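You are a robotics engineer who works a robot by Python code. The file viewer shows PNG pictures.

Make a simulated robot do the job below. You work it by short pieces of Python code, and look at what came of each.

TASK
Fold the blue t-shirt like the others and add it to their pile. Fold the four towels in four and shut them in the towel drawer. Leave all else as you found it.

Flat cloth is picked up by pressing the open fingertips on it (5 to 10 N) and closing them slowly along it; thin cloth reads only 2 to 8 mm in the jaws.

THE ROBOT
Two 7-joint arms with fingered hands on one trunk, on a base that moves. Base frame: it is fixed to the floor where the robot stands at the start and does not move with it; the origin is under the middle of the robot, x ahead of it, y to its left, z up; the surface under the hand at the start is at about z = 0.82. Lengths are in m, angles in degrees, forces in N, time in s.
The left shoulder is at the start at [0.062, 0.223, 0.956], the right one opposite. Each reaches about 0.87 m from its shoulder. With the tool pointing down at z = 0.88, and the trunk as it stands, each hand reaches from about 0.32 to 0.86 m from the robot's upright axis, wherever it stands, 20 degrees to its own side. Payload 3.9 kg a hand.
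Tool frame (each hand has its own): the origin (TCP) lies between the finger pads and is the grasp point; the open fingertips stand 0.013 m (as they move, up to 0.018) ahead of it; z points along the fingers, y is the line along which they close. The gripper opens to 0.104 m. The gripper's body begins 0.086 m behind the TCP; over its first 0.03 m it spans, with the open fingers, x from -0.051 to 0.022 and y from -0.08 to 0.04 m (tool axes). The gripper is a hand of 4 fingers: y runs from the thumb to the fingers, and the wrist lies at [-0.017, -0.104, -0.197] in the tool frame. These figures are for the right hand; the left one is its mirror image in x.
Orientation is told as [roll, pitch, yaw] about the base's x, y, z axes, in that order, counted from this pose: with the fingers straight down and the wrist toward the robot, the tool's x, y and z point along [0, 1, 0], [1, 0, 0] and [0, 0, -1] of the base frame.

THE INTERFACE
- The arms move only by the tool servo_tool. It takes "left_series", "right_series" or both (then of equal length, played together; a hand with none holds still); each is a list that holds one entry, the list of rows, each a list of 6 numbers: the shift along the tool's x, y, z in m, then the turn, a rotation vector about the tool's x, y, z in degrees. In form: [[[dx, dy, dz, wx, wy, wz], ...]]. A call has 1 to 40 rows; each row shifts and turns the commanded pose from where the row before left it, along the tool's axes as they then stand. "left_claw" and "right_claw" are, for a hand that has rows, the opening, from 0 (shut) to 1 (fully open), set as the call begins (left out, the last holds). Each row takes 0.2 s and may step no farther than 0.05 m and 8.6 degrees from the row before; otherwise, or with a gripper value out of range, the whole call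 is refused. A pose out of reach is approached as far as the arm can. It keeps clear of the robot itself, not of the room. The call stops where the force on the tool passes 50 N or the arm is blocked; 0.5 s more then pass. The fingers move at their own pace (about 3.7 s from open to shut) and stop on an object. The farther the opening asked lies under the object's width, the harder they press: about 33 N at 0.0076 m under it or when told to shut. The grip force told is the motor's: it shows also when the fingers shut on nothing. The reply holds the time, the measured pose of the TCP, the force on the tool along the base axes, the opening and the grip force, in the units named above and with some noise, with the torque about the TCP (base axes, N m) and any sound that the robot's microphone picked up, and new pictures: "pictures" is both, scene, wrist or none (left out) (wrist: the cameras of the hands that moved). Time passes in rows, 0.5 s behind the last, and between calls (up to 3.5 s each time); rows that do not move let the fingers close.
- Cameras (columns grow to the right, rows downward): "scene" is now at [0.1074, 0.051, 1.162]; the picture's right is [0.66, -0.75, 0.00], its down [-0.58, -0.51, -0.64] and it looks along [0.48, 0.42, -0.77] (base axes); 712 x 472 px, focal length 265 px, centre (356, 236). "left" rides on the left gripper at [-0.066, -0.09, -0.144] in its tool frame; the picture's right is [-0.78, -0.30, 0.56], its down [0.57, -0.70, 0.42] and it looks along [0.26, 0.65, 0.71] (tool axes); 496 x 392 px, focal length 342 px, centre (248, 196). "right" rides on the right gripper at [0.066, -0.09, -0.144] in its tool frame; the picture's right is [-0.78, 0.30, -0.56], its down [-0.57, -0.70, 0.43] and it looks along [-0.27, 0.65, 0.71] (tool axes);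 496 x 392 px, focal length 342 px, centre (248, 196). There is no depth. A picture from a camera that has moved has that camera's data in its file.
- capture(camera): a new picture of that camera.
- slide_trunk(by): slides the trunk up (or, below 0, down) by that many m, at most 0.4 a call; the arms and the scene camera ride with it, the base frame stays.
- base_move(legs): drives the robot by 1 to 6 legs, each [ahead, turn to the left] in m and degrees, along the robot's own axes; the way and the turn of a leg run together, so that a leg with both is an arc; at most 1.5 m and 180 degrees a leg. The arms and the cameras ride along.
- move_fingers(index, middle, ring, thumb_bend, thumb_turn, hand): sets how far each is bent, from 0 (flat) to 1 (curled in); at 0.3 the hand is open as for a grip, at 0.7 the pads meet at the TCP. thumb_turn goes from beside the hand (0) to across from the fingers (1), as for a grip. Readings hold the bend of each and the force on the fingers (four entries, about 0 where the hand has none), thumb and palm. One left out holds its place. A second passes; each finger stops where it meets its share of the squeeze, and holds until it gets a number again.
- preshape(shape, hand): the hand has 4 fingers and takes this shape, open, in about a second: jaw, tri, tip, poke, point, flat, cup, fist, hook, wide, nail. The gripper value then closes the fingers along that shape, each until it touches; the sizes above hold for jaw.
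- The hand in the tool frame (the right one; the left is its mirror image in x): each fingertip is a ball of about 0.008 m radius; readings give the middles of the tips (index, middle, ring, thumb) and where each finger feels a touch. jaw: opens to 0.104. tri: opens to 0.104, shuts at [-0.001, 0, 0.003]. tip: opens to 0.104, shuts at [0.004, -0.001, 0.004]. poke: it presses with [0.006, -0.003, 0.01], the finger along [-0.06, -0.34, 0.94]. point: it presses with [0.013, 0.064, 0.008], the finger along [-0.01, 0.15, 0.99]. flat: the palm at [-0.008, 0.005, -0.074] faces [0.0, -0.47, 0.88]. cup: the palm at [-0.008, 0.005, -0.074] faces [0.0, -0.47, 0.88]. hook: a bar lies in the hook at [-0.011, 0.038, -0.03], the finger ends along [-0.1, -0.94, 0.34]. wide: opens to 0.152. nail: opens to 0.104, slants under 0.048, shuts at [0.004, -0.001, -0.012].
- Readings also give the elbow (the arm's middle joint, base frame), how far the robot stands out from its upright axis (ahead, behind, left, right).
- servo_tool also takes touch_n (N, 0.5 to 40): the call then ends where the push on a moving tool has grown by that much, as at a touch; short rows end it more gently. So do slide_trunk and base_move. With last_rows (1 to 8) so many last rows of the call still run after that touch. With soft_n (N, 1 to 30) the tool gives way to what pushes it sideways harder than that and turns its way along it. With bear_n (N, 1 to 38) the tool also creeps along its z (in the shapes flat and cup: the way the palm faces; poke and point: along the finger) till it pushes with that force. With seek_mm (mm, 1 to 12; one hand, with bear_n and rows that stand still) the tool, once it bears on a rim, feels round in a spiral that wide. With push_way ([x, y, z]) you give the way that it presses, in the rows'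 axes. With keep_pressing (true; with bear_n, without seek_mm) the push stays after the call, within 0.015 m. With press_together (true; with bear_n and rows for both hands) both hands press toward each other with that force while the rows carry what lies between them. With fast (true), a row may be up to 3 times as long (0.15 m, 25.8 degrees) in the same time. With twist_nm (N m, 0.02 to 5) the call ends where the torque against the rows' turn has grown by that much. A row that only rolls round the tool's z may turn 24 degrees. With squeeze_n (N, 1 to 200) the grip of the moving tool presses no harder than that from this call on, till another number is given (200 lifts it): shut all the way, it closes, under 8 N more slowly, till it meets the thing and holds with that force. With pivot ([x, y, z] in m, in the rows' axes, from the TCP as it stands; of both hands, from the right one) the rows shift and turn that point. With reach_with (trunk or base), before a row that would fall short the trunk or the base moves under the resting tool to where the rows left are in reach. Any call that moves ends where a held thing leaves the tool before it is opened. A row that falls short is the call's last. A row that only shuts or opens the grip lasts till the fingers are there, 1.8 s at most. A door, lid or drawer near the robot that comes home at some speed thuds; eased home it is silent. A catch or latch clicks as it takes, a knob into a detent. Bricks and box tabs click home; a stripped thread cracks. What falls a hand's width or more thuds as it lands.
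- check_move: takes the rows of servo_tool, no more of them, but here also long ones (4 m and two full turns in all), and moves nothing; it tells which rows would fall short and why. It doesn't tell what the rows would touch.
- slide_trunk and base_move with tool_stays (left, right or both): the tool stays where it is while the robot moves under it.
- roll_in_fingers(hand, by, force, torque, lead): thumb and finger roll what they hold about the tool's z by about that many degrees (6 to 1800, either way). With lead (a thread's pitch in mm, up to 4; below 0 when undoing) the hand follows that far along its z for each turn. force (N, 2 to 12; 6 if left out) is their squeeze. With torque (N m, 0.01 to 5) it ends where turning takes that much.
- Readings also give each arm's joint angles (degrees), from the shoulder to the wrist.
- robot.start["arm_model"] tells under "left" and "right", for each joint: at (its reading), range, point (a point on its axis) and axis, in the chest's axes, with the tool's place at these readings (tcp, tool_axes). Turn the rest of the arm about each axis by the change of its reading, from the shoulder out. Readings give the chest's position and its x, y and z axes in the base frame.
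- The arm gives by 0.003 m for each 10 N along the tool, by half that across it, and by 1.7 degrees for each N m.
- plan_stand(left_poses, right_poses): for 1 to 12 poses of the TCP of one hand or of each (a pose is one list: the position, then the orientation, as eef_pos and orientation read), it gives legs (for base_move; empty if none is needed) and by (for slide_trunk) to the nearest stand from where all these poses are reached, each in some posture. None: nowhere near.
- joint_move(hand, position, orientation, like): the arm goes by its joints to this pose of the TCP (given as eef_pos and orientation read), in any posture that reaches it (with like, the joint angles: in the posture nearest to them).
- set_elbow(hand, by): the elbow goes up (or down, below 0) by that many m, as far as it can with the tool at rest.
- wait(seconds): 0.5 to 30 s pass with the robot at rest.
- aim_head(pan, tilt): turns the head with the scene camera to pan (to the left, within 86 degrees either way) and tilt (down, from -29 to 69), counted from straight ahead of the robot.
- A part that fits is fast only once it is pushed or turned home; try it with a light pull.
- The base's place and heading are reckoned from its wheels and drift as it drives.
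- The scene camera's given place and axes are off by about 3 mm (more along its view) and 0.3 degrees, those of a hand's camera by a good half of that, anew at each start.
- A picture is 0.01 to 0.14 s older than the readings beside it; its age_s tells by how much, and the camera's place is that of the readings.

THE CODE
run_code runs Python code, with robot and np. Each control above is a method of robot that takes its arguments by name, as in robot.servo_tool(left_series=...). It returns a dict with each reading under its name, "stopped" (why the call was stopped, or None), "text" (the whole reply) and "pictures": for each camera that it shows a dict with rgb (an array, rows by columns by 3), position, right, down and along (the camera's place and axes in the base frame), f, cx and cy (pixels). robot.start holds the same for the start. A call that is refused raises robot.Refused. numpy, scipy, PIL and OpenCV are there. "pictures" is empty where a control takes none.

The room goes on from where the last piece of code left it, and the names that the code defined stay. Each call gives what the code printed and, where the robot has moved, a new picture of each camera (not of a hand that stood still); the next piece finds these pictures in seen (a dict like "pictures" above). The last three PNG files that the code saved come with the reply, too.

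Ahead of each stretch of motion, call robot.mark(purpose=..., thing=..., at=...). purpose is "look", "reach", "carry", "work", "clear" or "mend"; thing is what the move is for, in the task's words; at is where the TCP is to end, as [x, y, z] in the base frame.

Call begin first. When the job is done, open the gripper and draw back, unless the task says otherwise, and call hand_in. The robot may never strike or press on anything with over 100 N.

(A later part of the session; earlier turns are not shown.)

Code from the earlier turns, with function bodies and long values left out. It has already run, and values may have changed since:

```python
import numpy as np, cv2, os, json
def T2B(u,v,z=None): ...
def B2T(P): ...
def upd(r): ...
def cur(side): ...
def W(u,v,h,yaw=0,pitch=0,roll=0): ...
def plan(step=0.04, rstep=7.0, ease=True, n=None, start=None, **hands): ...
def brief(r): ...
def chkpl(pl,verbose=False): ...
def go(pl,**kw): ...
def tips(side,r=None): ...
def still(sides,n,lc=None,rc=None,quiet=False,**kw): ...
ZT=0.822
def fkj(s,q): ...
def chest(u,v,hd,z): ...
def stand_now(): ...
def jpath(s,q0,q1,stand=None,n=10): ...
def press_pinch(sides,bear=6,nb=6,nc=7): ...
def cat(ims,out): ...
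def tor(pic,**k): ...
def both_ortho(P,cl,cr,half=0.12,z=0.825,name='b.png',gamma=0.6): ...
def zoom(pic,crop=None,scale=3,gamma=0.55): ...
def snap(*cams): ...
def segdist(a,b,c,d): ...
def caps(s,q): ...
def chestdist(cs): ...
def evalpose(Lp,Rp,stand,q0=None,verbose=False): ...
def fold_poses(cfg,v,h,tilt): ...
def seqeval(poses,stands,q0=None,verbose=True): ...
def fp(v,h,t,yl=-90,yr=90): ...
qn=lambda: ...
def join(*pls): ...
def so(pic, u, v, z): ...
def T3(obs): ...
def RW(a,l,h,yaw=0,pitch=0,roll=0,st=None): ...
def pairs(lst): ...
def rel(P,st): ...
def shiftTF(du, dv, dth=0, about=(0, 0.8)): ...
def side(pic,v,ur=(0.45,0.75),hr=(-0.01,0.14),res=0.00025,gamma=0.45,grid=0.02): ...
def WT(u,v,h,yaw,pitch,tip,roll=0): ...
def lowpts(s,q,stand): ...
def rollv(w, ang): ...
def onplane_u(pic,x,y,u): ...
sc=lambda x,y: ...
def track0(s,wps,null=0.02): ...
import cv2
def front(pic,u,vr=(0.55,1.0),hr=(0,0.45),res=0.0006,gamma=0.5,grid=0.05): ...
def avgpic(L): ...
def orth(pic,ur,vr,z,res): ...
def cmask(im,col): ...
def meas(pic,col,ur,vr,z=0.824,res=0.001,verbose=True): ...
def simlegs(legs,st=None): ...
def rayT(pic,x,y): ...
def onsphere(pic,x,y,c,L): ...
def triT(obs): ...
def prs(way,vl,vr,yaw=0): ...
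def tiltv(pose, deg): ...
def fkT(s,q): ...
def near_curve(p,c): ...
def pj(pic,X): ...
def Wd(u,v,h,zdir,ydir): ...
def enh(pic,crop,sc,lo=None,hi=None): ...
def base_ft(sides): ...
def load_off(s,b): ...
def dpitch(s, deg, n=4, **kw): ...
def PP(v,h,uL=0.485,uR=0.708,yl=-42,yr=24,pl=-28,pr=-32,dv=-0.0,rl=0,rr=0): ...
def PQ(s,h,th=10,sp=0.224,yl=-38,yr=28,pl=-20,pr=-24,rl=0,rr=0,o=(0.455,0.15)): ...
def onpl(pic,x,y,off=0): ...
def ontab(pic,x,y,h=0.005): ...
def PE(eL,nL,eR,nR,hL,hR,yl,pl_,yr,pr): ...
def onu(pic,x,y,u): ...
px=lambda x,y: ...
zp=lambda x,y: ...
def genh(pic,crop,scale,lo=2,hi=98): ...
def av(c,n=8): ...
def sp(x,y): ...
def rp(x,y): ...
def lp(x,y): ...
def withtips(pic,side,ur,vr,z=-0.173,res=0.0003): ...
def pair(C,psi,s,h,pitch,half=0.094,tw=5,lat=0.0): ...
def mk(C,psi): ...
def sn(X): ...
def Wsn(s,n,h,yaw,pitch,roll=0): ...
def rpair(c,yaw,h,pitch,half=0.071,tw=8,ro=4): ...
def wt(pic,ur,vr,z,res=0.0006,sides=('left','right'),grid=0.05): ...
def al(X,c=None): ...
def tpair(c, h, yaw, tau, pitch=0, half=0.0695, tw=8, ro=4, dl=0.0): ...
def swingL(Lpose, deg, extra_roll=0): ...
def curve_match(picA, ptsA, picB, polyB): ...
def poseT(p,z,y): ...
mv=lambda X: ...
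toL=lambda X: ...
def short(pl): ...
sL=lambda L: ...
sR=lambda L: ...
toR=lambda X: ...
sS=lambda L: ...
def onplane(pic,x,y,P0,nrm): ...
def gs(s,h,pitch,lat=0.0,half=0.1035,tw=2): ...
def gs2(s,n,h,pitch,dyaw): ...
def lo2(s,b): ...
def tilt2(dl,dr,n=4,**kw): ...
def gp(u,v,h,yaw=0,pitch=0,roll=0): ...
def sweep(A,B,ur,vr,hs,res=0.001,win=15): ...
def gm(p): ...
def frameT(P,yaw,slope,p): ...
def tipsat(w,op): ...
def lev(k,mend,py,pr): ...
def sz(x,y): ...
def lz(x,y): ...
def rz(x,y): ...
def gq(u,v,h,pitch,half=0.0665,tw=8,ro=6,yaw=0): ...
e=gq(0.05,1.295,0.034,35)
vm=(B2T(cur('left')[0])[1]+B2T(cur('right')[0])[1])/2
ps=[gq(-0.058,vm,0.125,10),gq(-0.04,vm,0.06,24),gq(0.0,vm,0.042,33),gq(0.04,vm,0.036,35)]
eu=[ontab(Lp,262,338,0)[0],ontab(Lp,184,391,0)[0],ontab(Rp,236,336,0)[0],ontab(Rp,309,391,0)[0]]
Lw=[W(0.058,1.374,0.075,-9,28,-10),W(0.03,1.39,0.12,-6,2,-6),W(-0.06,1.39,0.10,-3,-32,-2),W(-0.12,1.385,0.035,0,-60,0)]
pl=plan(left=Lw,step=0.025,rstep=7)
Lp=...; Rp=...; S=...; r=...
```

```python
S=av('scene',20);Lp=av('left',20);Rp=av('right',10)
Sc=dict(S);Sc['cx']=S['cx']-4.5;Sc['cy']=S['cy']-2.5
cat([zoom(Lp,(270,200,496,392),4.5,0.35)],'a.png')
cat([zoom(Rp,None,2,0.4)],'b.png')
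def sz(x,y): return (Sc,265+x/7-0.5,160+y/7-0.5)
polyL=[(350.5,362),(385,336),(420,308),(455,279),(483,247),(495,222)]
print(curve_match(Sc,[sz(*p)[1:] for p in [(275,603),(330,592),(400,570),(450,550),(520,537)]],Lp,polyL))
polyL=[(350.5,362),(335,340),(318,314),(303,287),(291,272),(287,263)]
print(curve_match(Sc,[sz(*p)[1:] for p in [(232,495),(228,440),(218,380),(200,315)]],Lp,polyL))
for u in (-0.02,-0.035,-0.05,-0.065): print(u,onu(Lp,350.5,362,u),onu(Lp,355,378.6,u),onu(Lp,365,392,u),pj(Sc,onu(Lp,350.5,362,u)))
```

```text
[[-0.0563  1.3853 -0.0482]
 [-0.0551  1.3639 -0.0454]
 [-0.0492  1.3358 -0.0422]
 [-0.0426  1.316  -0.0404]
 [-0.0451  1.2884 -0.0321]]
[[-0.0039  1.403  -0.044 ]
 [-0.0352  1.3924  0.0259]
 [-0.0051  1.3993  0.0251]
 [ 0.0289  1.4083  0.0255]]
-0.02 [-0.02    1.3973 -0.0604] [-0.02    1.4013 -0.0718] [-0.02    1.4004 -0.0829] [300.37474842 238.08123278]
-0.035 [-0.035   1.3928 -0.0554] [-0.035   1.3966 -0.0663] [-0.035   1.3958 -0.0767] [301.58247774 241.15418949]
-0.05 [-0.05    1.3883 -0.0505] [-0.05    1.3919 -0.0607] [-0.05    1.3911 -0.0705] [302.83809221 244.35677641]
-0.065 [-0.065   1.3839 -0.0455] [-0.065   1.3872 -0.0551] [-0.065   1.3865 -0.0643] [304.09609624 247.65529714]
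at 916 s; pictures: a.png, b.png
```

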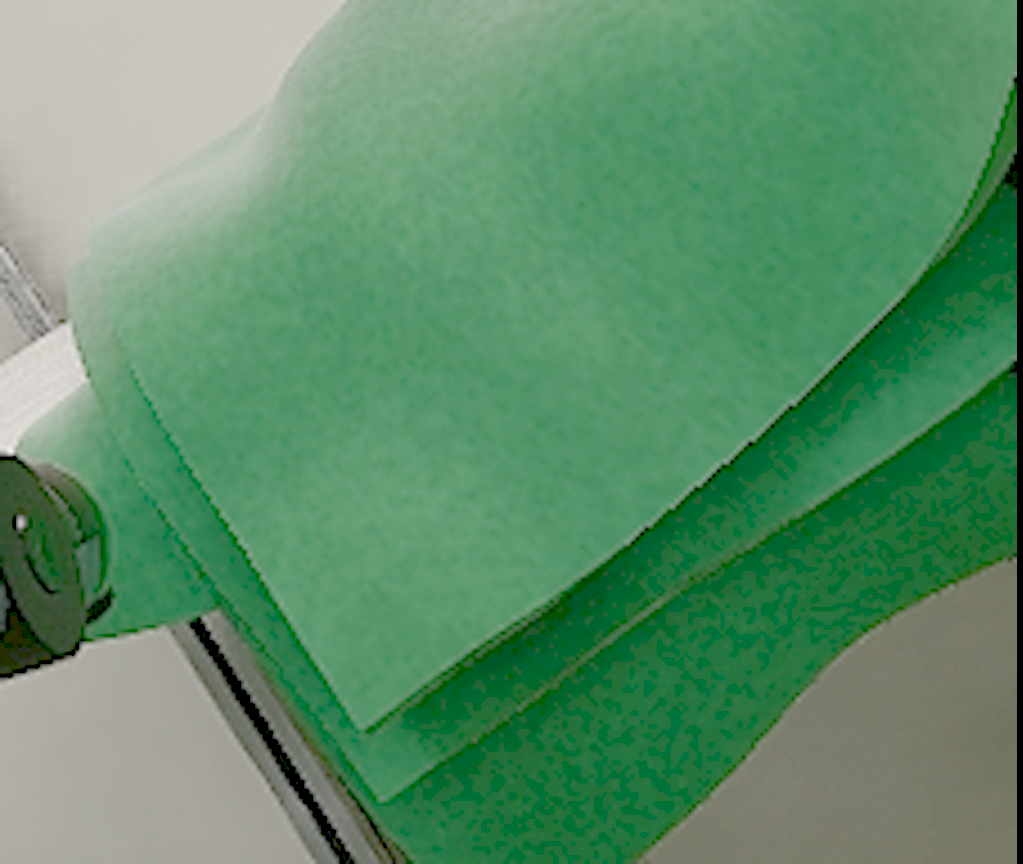

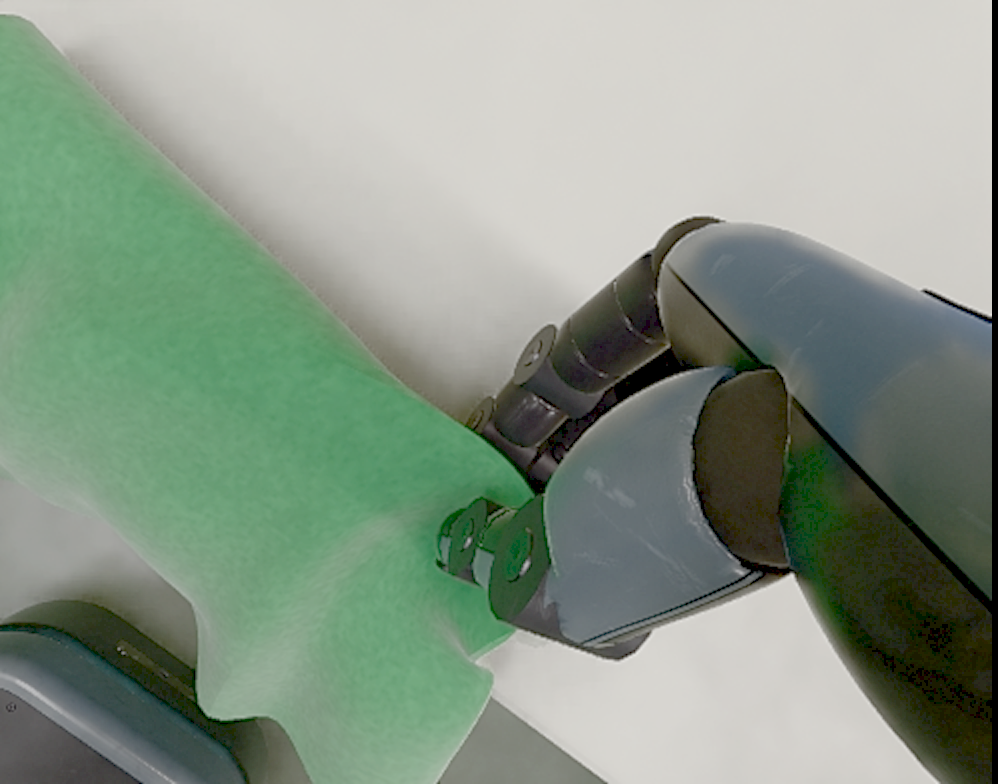

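```python
print(ontab(Sc,265+193/7,160+250/7,0.02),ontab(Sc,265+778/7,160+490/7,0.02))
Lw=[W(-0.055,1.38,0.068,0,-45,0),W(0.012,1.372,0.06,0,-25,0),W(0.02,1.372,0.036,0,-22,0)]
o=seqeval([(w,cur('right')) for w in Lw]+[(W(0.08,1.372,0.025,0,-22,0),W(0.068,1.225,0.026,9.8,28,10))],[stand_now()]*4,qn())
r=go(plan(left=Lw,step=0.025,rstep=7),lc=0.12)
S=av('scene',6);Lp=av('left',4)
cat([zoom(S,(265,160,405,280),5,0.45),zoom(Lp,None,1.6,0.45)],'a.png')
```

```text
[0.0701 1.4093 0.02  ] [-0.0739  1.1936  0.02  ]
(np.float64(-0.6103602410316349), np.float64(1.3013876765304748), np.float64(-0.35275710291423756), np.float64(1.1598)) err 0.000 mg 28 chest 0.068 arms 0.119 {'left': [25, 48, -67, 116, -44, -69, 98], 'right': [78, 30, -77, 56, 95, -73, 36]}
(np.float64(-0.6103602410316349), np.float64(1.3013876765304748), np.float64(-0.35275710291423756), np.float64(1.1598)) err 0.000 mg 35 chest 0.068 arms 0.087 {'left': [36, 42, -59, 109, -9, -68, 79], 'right': [78, 30, -76, 56, 94, -74, 36]}
(np.float64(-0.6103602410316349), np.float64(1.3013876765304748), np.float64(-0.35275710291423756), np.float64(1.1598)) err 0.000 mg 39 chest 0.068 arms 0.083 {'left': [36, 40, -59, 105, -6, -66, 78], 'right': [77, 29, -75, 56, 93, -74, 36]}
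(np.float64(-0.6103602410316349), np.float64(1.3013876765304748), np.float64(-0.35275710291423756), np.float64(1.1598)) err 0.000 mg 47 chest 0.069 arms 0.091 {'left': [41, 35, -59, 91, -4, -59, 76], 'right': [76, 30, -75, 57, 88, -68, 35]}
t=918.3 stopped=None
 L uvh=[0.0207 1.3721 0.0355] rpy=[  0.  -21.6  -0.2] F=[-0.2, -0.7, 1.0] w=0.0111 g=0.1 ff=[0.0, 0.0, 0.0, 0.0, 0.0, 0.1] q=[  74   53 -103  108    6  -62  113] elb=[-0.28  1.68  1.15]
 R uvh=[0.0424 1.2347 0.0341] rpy=[11.7 34.9  9.8] F=[-0.9, -1.2, -0.8] w=0.0009 g=33.1 ff=[0.0, 0.0, 0.0, 0.1, 0.0, 0.0] q=[ 79  30 -79  56  96 -73  36] elb=[-0.24  1.03  1.14]
 base uv=[-0.612  1.307] hd=-0.4 chest z=1.159
  | left joints allow a turn about the tool's z of: [190.0, -100.0]
at 919 s; pictures: scene, left, a.png
```

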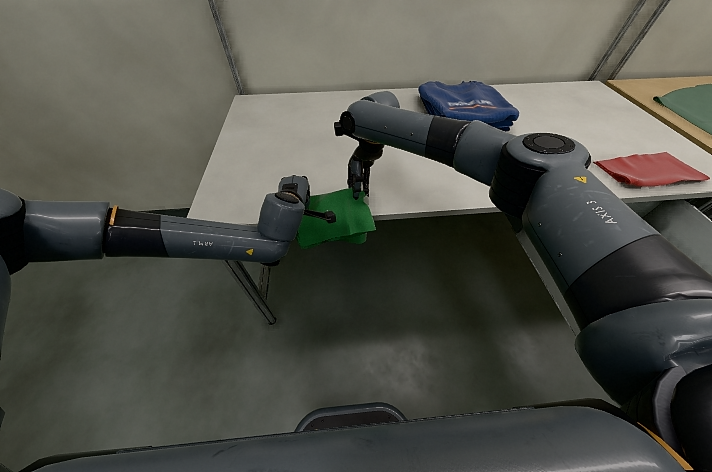

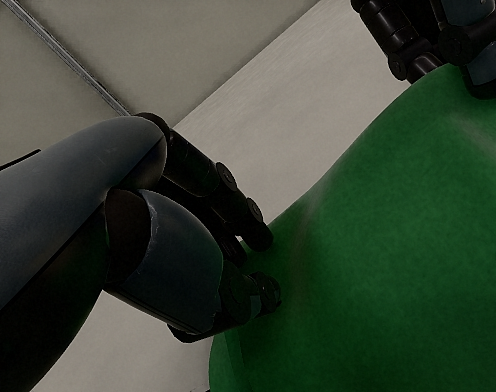

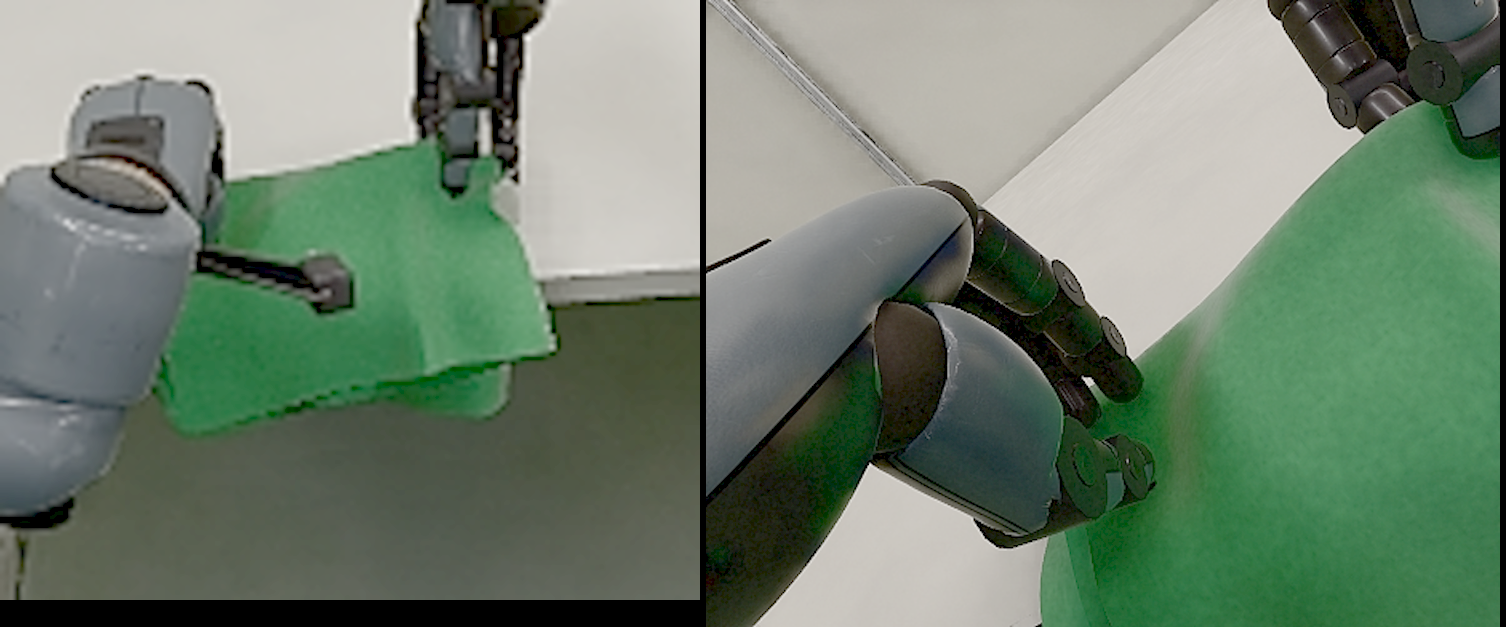

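```python
pl=plan(left=[W(0.03,1.372,0.026,0,-20,0),W(0.03,1.372,0.008,0,-20,0)],step=0.003,ease=False)
r=go(pl,touch_n=4)
hL=B2T(cur('left')[0])[2]-ZT;print(hL,tips('left')-[0,0,ZT])
assert r['stopped'] and hL>0.009
pl=plan(left=[W(0.088,1.372,hL,0,-20,0)],right=[W(0.068,1.232,0.027,9.8,28,9)],step=0.012)
r=go(pl)
S=av('scene',10);Lp=av('left',4);Rp=av('right',4)
cat([zoom(S,(265,160,405,280),7,0.45)],'a.png')
cat([zoom(Lp,None,1.6,0.45),zoom(Rp,None,1.6,0.45)],'b.png')
```

```text
t=920.6 stopped=stopped in row 6 (left hand): the force on the tool changed by as much as was asked; the commanded pose now lies on the row's line, as far along as the tool got
 L uvh=[0.0293 1.3721 0.0289] rpy=[  0.1 -20.2   0.2] F=[-0.4, 0.3, 3.5] w=0.0138 g=0.0 ff=[0.1, 0.0, 0.0, 0.0, 0.0, 0.0] q=[  74   52 -102  106    8  -61  112] elb=[-0.28  1.67  1.14]
 R uvh=[0.0421 1.2347 0.034 ] rpy=[11.7 35.   9.8] F=[-1.0, -1.1, -0.2] w=0.0009 g=32.6 ff=[0.1, 0.1, 0.1, 0.0, 0.0, 0.0] q=[ 79  30 -79  56  96 -73  36] elb=[-0.24  1.03  1.14]
 base uv=[-0.612  1.307] hd=-0.4 chest z=1.159
  | left joints allow a turn about the tool's z of: [200.0, -100.0]
  | stopped in row 6 (left hand): the force on the tool changed by as much as was asked; the commanded pose now lies on the row's line, as far along as the tool got
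0.028900000000000037 [[0.04367391 1.36375167 0.02945293]
 [0.04365435 1.38285069 0.0301509 ]
 [0.04335887 1.40314242 0.03448086]
 [0.0160329  1.37083001 0.0207995 ]]
t=922.5 stopped=None
 L uvh=[0.0885 1.3716 0.0287] rpy=[ -0.3 -19.9  -0.1] F=[-1.1, -1.4, 2.4] w=0.0141 g=0.0 ff=[0.0, 0.0, 0.0, 0.1, 0.0, 0.1] q=[  76   46 -101   92   13  -52  109] elb=[-0.26  1.65  1.14]
 R uvh=[0.0682 1.232  0.0275] rpy=[ 9.2 28.   9.8] F=[-1.0, -0.6, 1.6] w=0.0009 g=32.6 ff=[0.0, 0.1, 0.1, 0.0, 0.1, 0.0] q=[ 79  29 -80  56  91 -67  36] elb=[-0.24  1.04  1.14]
 base uv=[-0.612  1.307] hd=-0.4 chest z=1.159
  | left joints allow a turn about the tool's z of: [130.0, -70.0]
  | right joints allow a turn about the tool's z of: [40.0, -30.0]
at 923 s; pictures: scene, right, left, a.png, b.png
```

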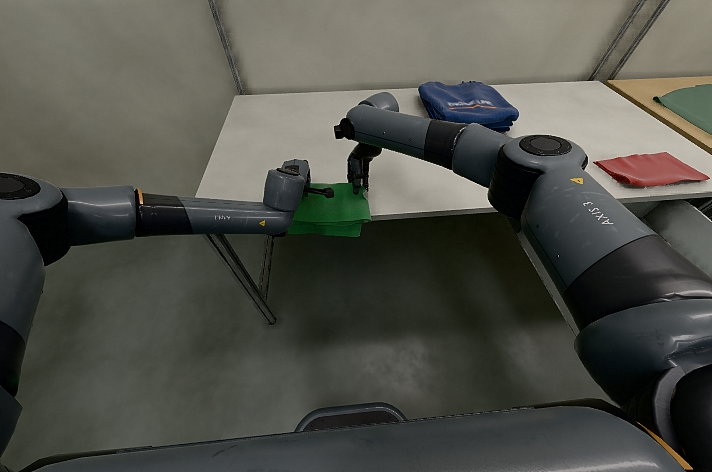

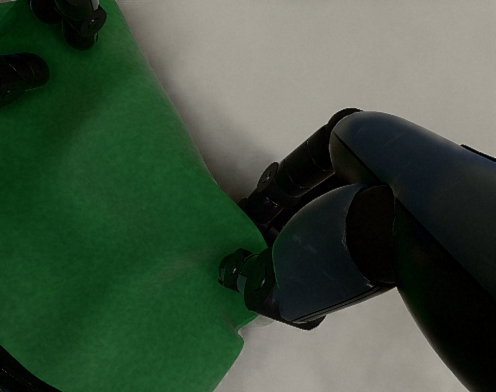

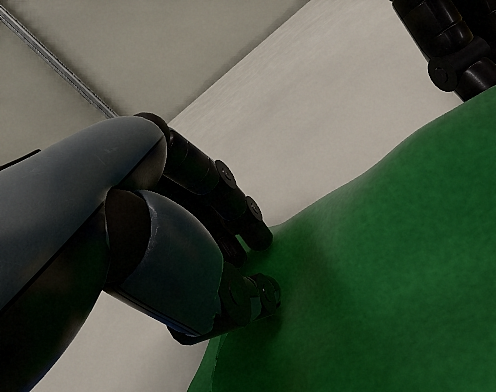

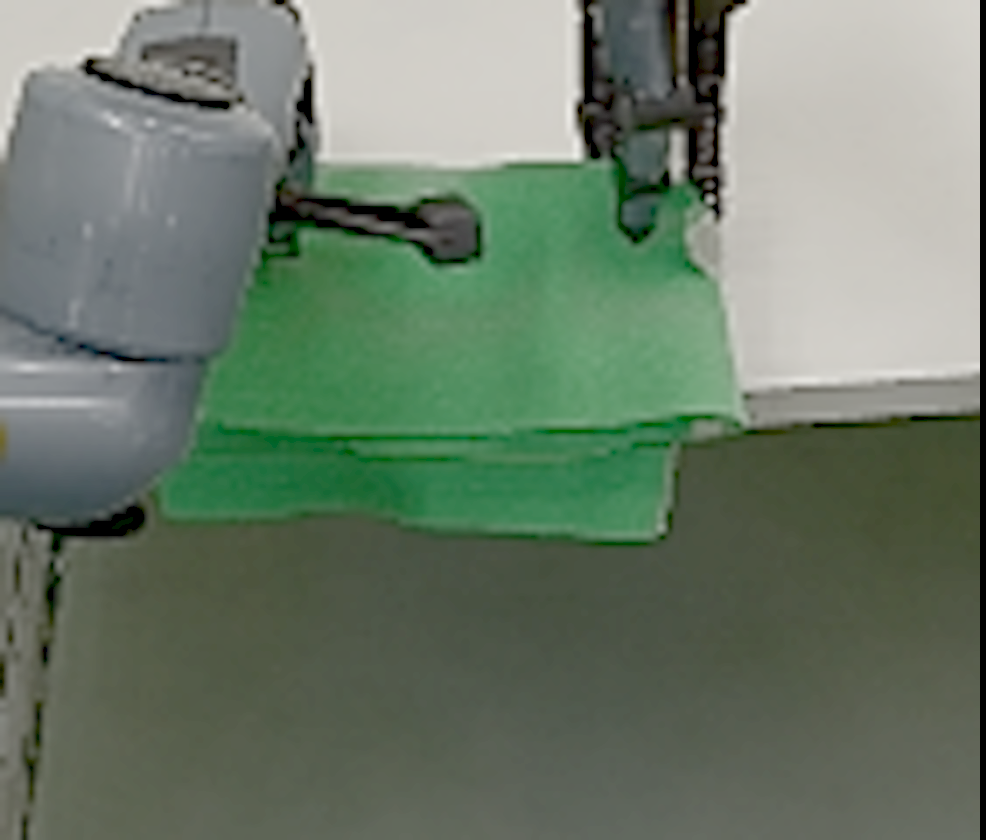

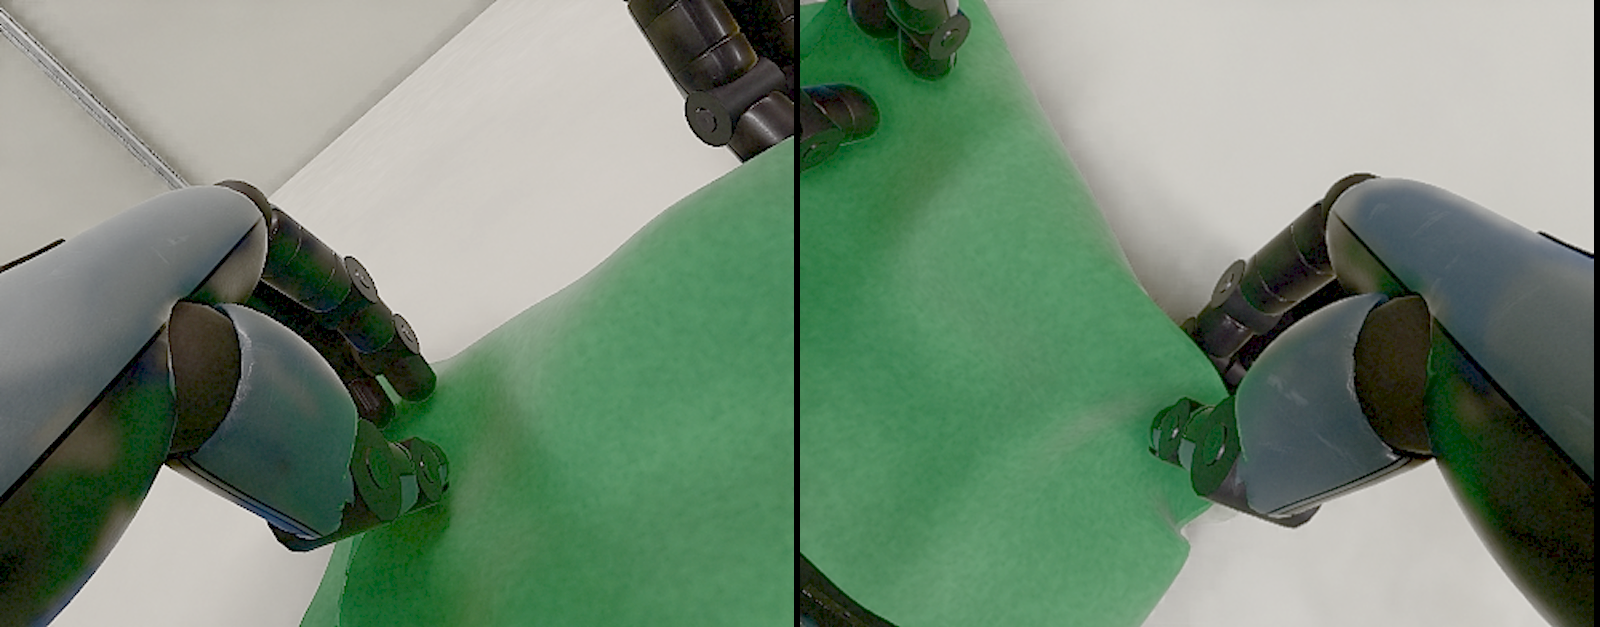

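```python
Lw=[W(0.082,1.376,0.06,-1,-20,0),W(0.03,1.383,0.095,-3,-28,0),W(-0.05,1.388,0.085,-5,-45,0),W(-0.105,1.39,0.04,-6,-62,0)]
Rw=[W(0.076,1.228,0.072,9,23,8),W(0.04,1.212,0.115,8,0,5),W(-0.05,1.205,0.095,7,-32,2),W(-0.105,1.203,0.04,6,-62,0)]
o=seqeval(list(zip(Lw,Rw)),[stand_now()]*4,qn())
pl=plan(left=Lw,right=Rw,step=0.025,rstep=7)
if chkpl(pl):
    robot.mark(purpose='reach',thing='green towel',at=list(map(float,W(-0.015,1.205,0.02)[0])))
    r=still(['right'],3,rc=0.4,quiet=True)
    r=go(plan(left=Lw,right=Rw,step=0.025,rstep=7),lc=0.36)
    S=av('scene',12);Lp=av('left',10);Rp=av('right',10)
    cat([zoom(S,(265,160,405,280),7,0.45)],'a.png')
    cat([zoom(Lp,None,1.7,0.4),zoom(Rp,None,1.7,0.4)],'b.png')
```

```text
(np.float64(-0.6110650925036538), np.float64(1.301331246021061), np.float64(-0.35275710291423756), np.float64(1.1591)) err 0.000 mg 47 chest 0.075 arms 0.092 {'left': [60, 47, -77, 97, 11, -58, 89], 'right': [81, 36, -78, 65, 87, -67, 41]}
(np.float64(-0.6110650925036538), np.float64(1.301331246021061), np.float64(-0.35275710291423756), np.float64(1.1591)) err 0.000 mg 32 chest 0.097 arms 0.088 {'left': [52, 55, -74, 112, -2, -63, 93], 'right': [76, 58, -81, 105, 55, -55, 69]}
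(np.float64(-0.6110650925036538), np.float64(1.301331246021061), np.float64(-0.35275710291423756), np.float64(1.1591)) err 0.000 mg 18 chest 0.092 arms 0.063 {'left': [23, 52, -62, 119, -42, -61, 96], 'right': [37, 63, -68, 126, -16, -60, 93]}
(np.float64(-0.6110650925036538), np.float64(1.301331246021061), np.float64(-0.35275710291423756), np.float64(1.1591)) err 0.000 mg 36 chest 0.088 arms 0.051 {'left': [11, 49, -64, 108, -81, -63, 120], 'right': [14, 52, -67, 108, -79, -64, 122]}
t=927.9 stopped=None
 L uvh=[-0.1053  1.3899  0.0392] rpy=[  0.3 -61.7  -6.2] F=[0.1, -0.7, 0.7] w=0.0372 g=0.0 ff=[0.0, 0.1, 0.1, 0.0, 0.0, 0.0] q=[  54   53 -113  110  -56  -93  132] elb=[-0.32  1.71  1.06]
 R uvh=[-0.1056  1.203   0.0406] rpy=[ -0.3 -62.    6.3] F=[-0.6, -0.9, -1.0] w=0.0423 g=0.1 ff=[0.0, 0.1, 0.1, 0.0, 0.0, 0.0] q=[ 39  57 -96 110 -66 -82 128] elb=[-0.38  0.87  1.03]
 base uv=[-0.612  1.307] hd=-0.4 chest z=1.159
  | left joints allow a turn about the tool's z of: [130.0, -130.0]
  | right joints allow a turn about the tool's z of: [140.0, -140.0]
at 928 s; pictures: scene, right, left, a.png, b.png
```

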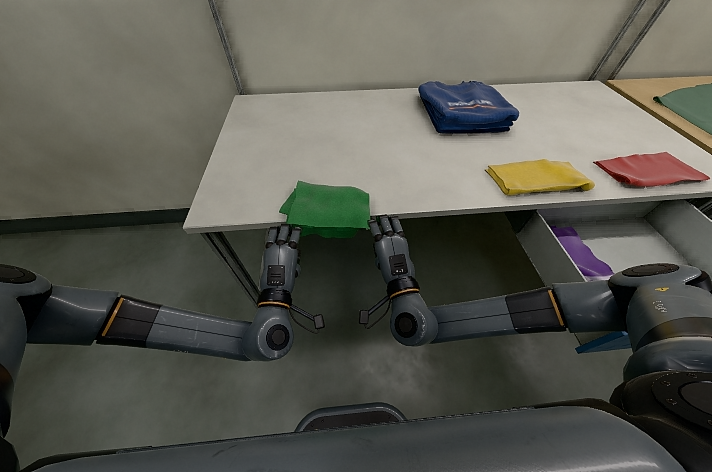

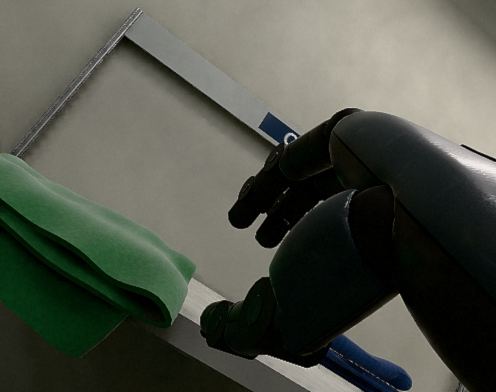

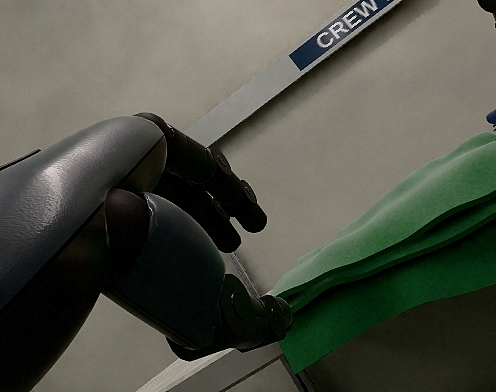

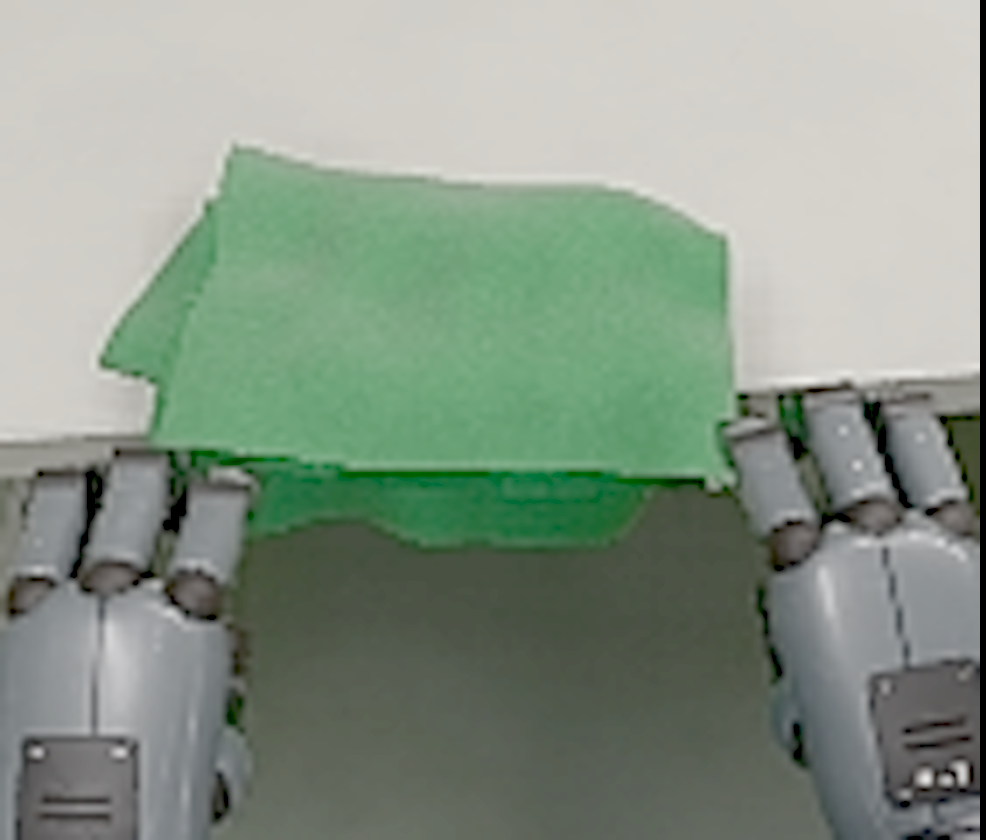

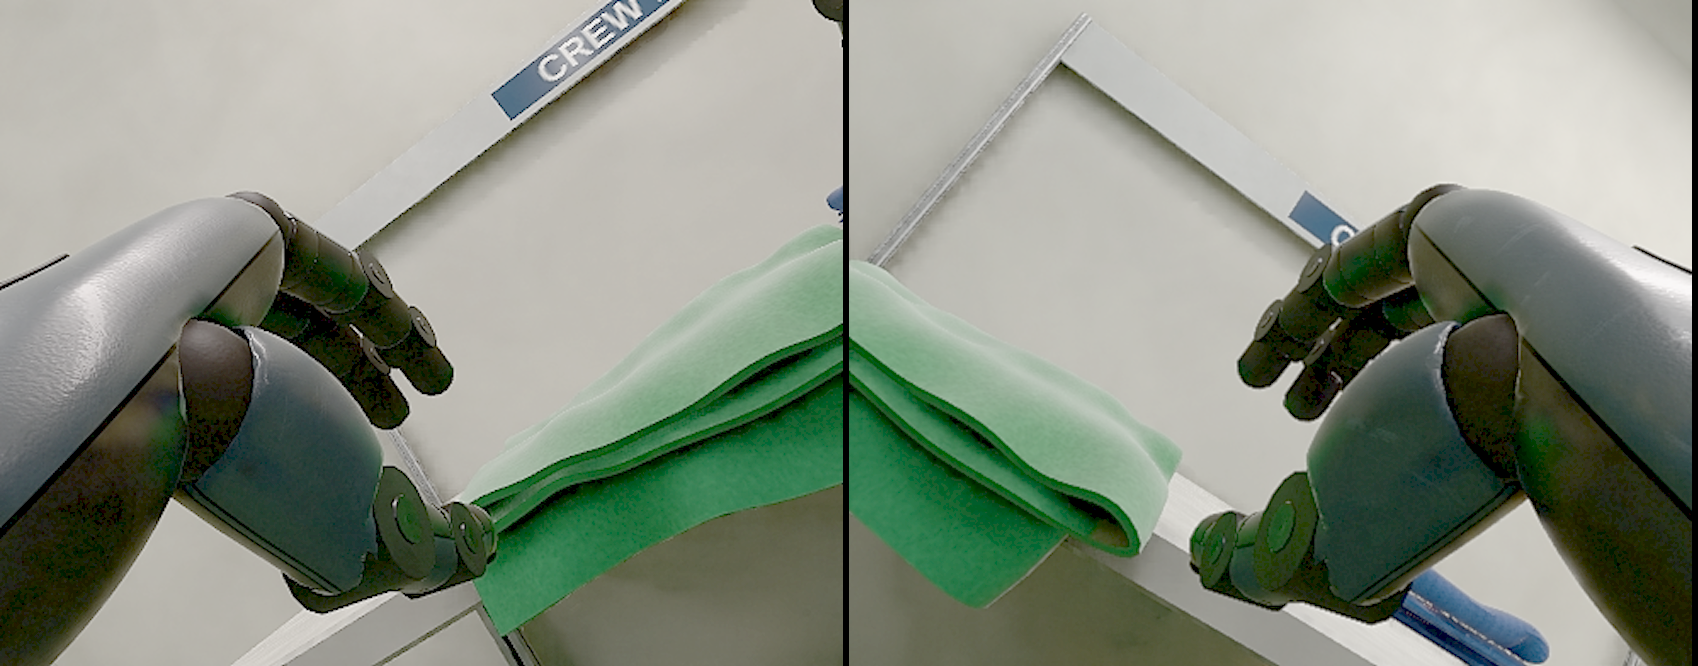

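```python
S=av('scene',20);Lp=av('left',24);Rp=av('right',24)
Sc=dict(S);Sc['cx']=S['cx']-4.5;Sc['cy']=S['cy']-2.5
cat([zoom(Lp,(255,170,496,392),4.3,0.33)],'a.png')
cat([zoom(Rp,(0,150,240,380),4.3,0.33)],'b.png')
cat([zoom(S,(272,172,392,250),9,0.45)],'c.png')
for s in ('left','right'):
    for t in tips(s): print(s,(t-[0,0,ZT]).round(3),((pj(Sc,t-[0,0,ZT])-[272,172]+0.5)*9).round(1))
```

```text
left [-0.09   1.378  0.061] [255.7 525. ]
left [-0.088  1.4    0.06 ] [172.8 529.9]
left [-0.09   1.421  0.062] [ 88.5 535.6]
left [-0.116  1.391  0.013] [232.8 718.6]
right [-0.09   1.213  0.064] [889.9 471.4]
right [-0.088  1.194  0.065] [962.1 459.4]
right [-0.088  1.173  0.066] [1040.4  452.9]
right [-0.117  1.202  0.013] [933.5 665.5]
at 928 s; pictures: a.png, b.png, c.png
```

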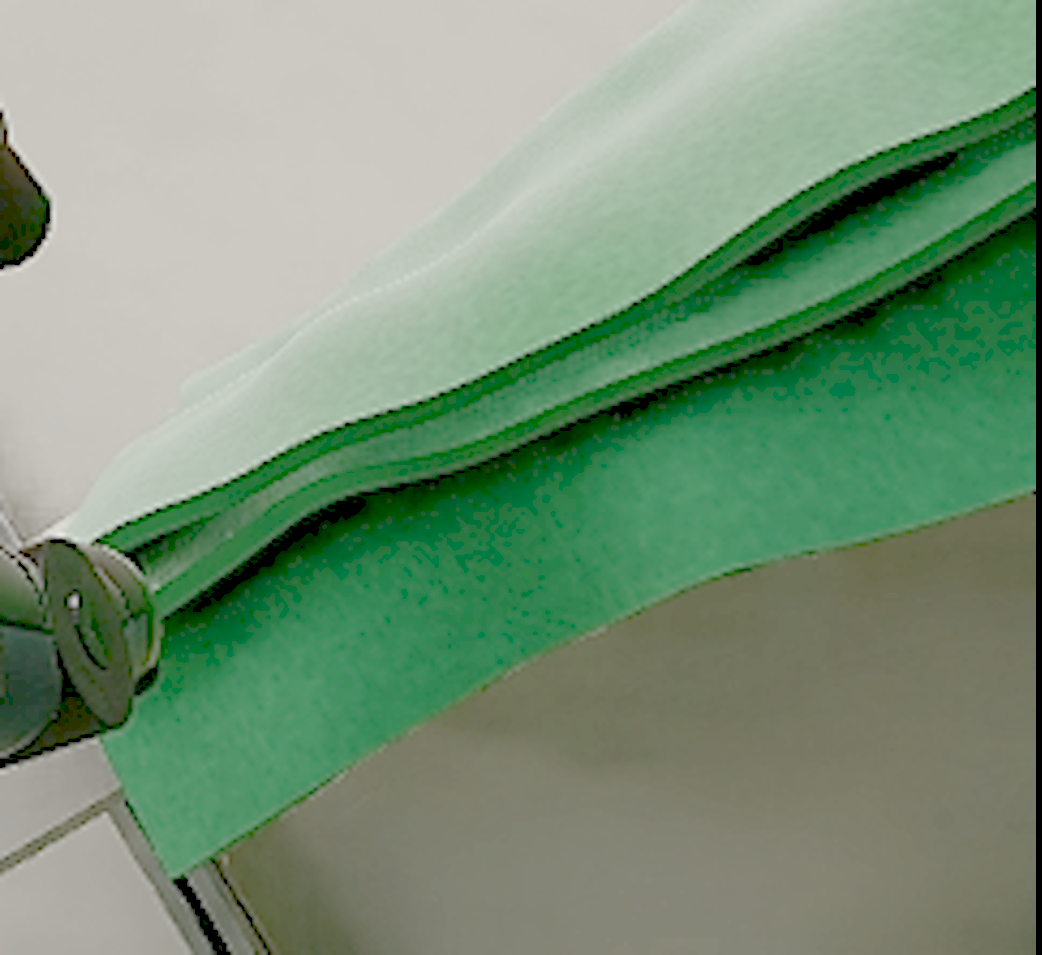

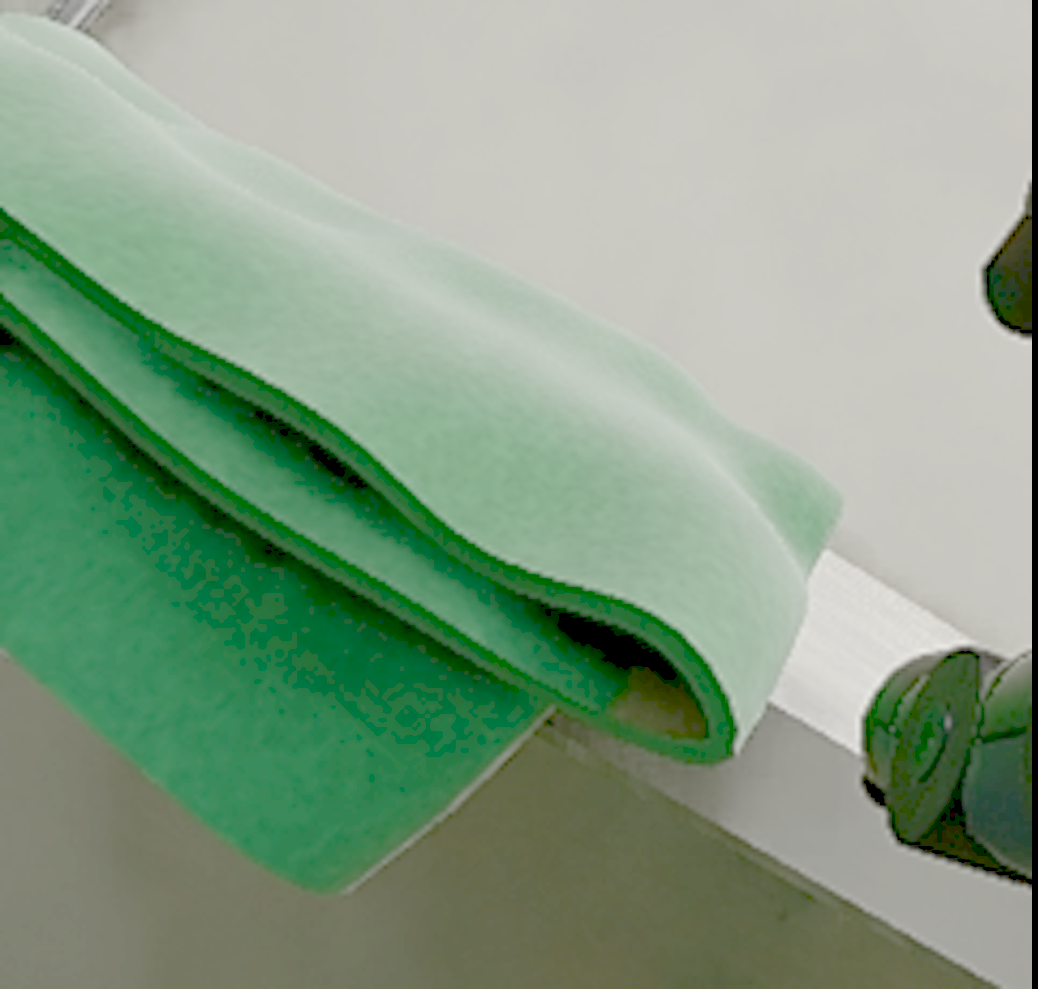

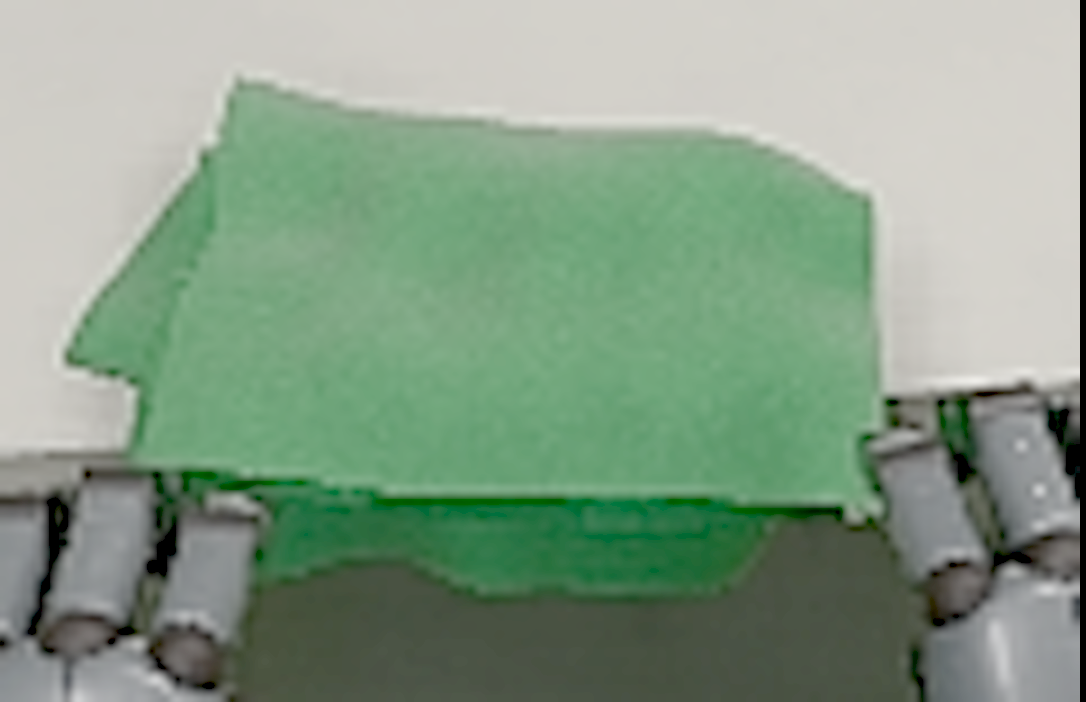

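```python
def sz(x,y): return (Sc,272+x/9-0.5,172+y/9-0.5)
def lz(x,y): return (Lp,255+x/4.3-0.5,170+y/4.3-0.5)
def rz(x,y): return (Rp,x/4.3-0.5,150+y/4.3-0.5)
topL=[lz(*p)[1:] for p in [(20,575),(95,540),(200,492),(320,432),(450,388),(600,320),(690,270),(800,192),(900,145),(1035,88)]]
lowL=[lz(*p)[1:] for p in [(90,670),(160,620),(250,555),(340,498),(470,465),(600,413),(750,357),(900,285),(1035,208)]]
farL=[lz(*p)[1:] for p in [(172,878),(300,800),(430,720),(560,645),(700,580),(850,545),(1035,492)]]
topR=[rz(*p)[1:] for p in [(0,205),(150,320),(300,402),(400,480),(470,540),(600,590),(680,635),(720,690),(738,752)]]
lowR=[rz(*p)[1:] for p in [(0,320),(150,450),(300,560),(450,650),(550,705),(660,755),(725,760)]]
farR=[rz(*p)[1:] for p in [(0,648),(130,760),(240,850),(320,893),(350,888)]]
print('top L',curve_match(Sc,[sz(*p)[1:] for p in [(150,464),(200,472),(260,478),(350,486),(450,494),(600,497)]],Lp,topL))
print('top R',curve_match(Sc,[sz(*p)[1:] for p in [(600,497),(700,497),(780,502),(840,505)]],Rp,topR))
print('far L',curve_match(Sc,[sz(*p)[1:] for p in [(270,582),(370,560),(480,595)]],Lp,farL))
print('far R',curve_match(Sc,[sz(*p)[1:] for p in [(600,597),(715,594)]],Rp,farR))
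print('tube tip',triT([sz(875,520),rz(738,752)]))
for u in (-0.025,-0.035,-0.045): print(u,[onu(Lp,*p,u).round(3).tolist() for p in lowL[:5]],'far corner',onu(*lz(172,878),u))
for u in (-0.045,-0.055): print(u,[onu(Rp,*p,u).round(3).tolist() for p in lowR[3:]],onu(*rz(552,712),u+0.03))
print('table edge',triT([sz(960,392),rz(860,752)]),[onu(*rz(*p),-0.005) for p in [(772,700),(860,752)]],ontab(*sz(60,452),0),ontab(*sz(1000,388),0),ontab(*sz(132,458),0.018))
```

```text
top L [[-0.0294  1.4164  0.0183]
 [-0.0326  1.4025  0.0169]
 [-0.0346  1.3853  0.0149]
 [-0.0377  1.3598  0.0122]
 [-0.0391  1.3314  0.0071]
 [-0.0435  1.2884  0.0063]]
top R [[-0.0339  1.2882 -0.0055]
 [-0.0333  1.2582 -0.0096]
 [-0.0413  1.2353 -0.0047]
 [-0.0425  1.2173 -0.0067]]
far L [[-0.0364  1.3895 -0.0317]
 [-0.0296  1.3592 -0.033 ]
 [-0.0472  1.3261 -0.0317]]
far R [[-0.032   1.2902 -0.0571]
 [-0.0294  1.2534 -0.0635]]
tube tip (array([-0.0433,  1.2066, -0.0141]), [0.0, 0.0])
-0.025 [[-0.025, 1.421, -0.001], [-0.025, 1.406, 0.0], [-0.025, 1.386, 0.002], [-0.025, 1.369, 0.002], [-0.025, 1.348, -0.004]] far corner [-0.025   1.4271 -0.0353]
-0.035 [[-0.035, 1.418, 0.0], [-0.035, 1.403, 0.001], [-0.035, 1.385, 0.003], [-0.035, 1.368, 0.003], [-0.035, 1.348, -0.003]] far corner [-0.035   1.4237 -0.0328]
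-0.045 [[-0.045, 1.414, 0.002], [-0.045, 1.4, 0.002], [-0.045, 1.383, 0.004], [-0.045, 1.366, 0.004], [-0.045, 1.348, -0.002]] far corner [-0.045   1.4203 -0.0303]
-0.045 [[-0.045, 1.251, -0.022], [-0.045, 1.234, -0.022], [-0.045, 1.217, -0.02], [-0.045, 1.208, -0.016]] [-0.015   1.2315 -0.0286]
-0.055 [[-0.055, 1.251, -0.02], [-0.055, 1.235, -0.02], [-0.055, 1.218, -0.018], [-0.055, 1.21, -0.014]] [-0.025   1.2322 -0.0265]
table edge (array([ 0.0035,  1.176 , -0.0115]), [0.0022, 0.0022]) [array([-0.005 ,  1.1994, -0.0105]), array([-0.005 ,  1.1805, -0.0102])] [-0.0062  1.4477  0.    ] [-0.0067  1.164   0.    ] [-0.0263  1.4218  0.018 ]
at 928 s; pictures: none, as the robot has not moved
```

```python
out=[]
for s,P in (('left',Lp),('right',Rp)):
    im=zoom(P,None,3,0.35).copy()
    for t in tips(s):
        X=t-[0,0,ZT];q=(pj(P,X)+0.5)*3;d=np.dot(T2B(*t)-P['position'],P['along'])
        cv2.circle(im,tuple(q.astype(int)),int(3*342*0.008/d),(255,255,0),1)
    for h,c in ((0,(255,0,0)),(-0.028,(0,0,255))):
        pts=np.array([(pj(P,[-0.005,v,h])+0.5)*3 for v in np.linspace(1.05,1.6,12)]).astype(np.int32);cv2.polylines(im,[pts],False,c,1)
    out.append(im[500:,330:1080] if s=='left' else im[500:,330:1080])
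cat(out,'a.png')
```

```text
at 928 s; pictures: a.png
```

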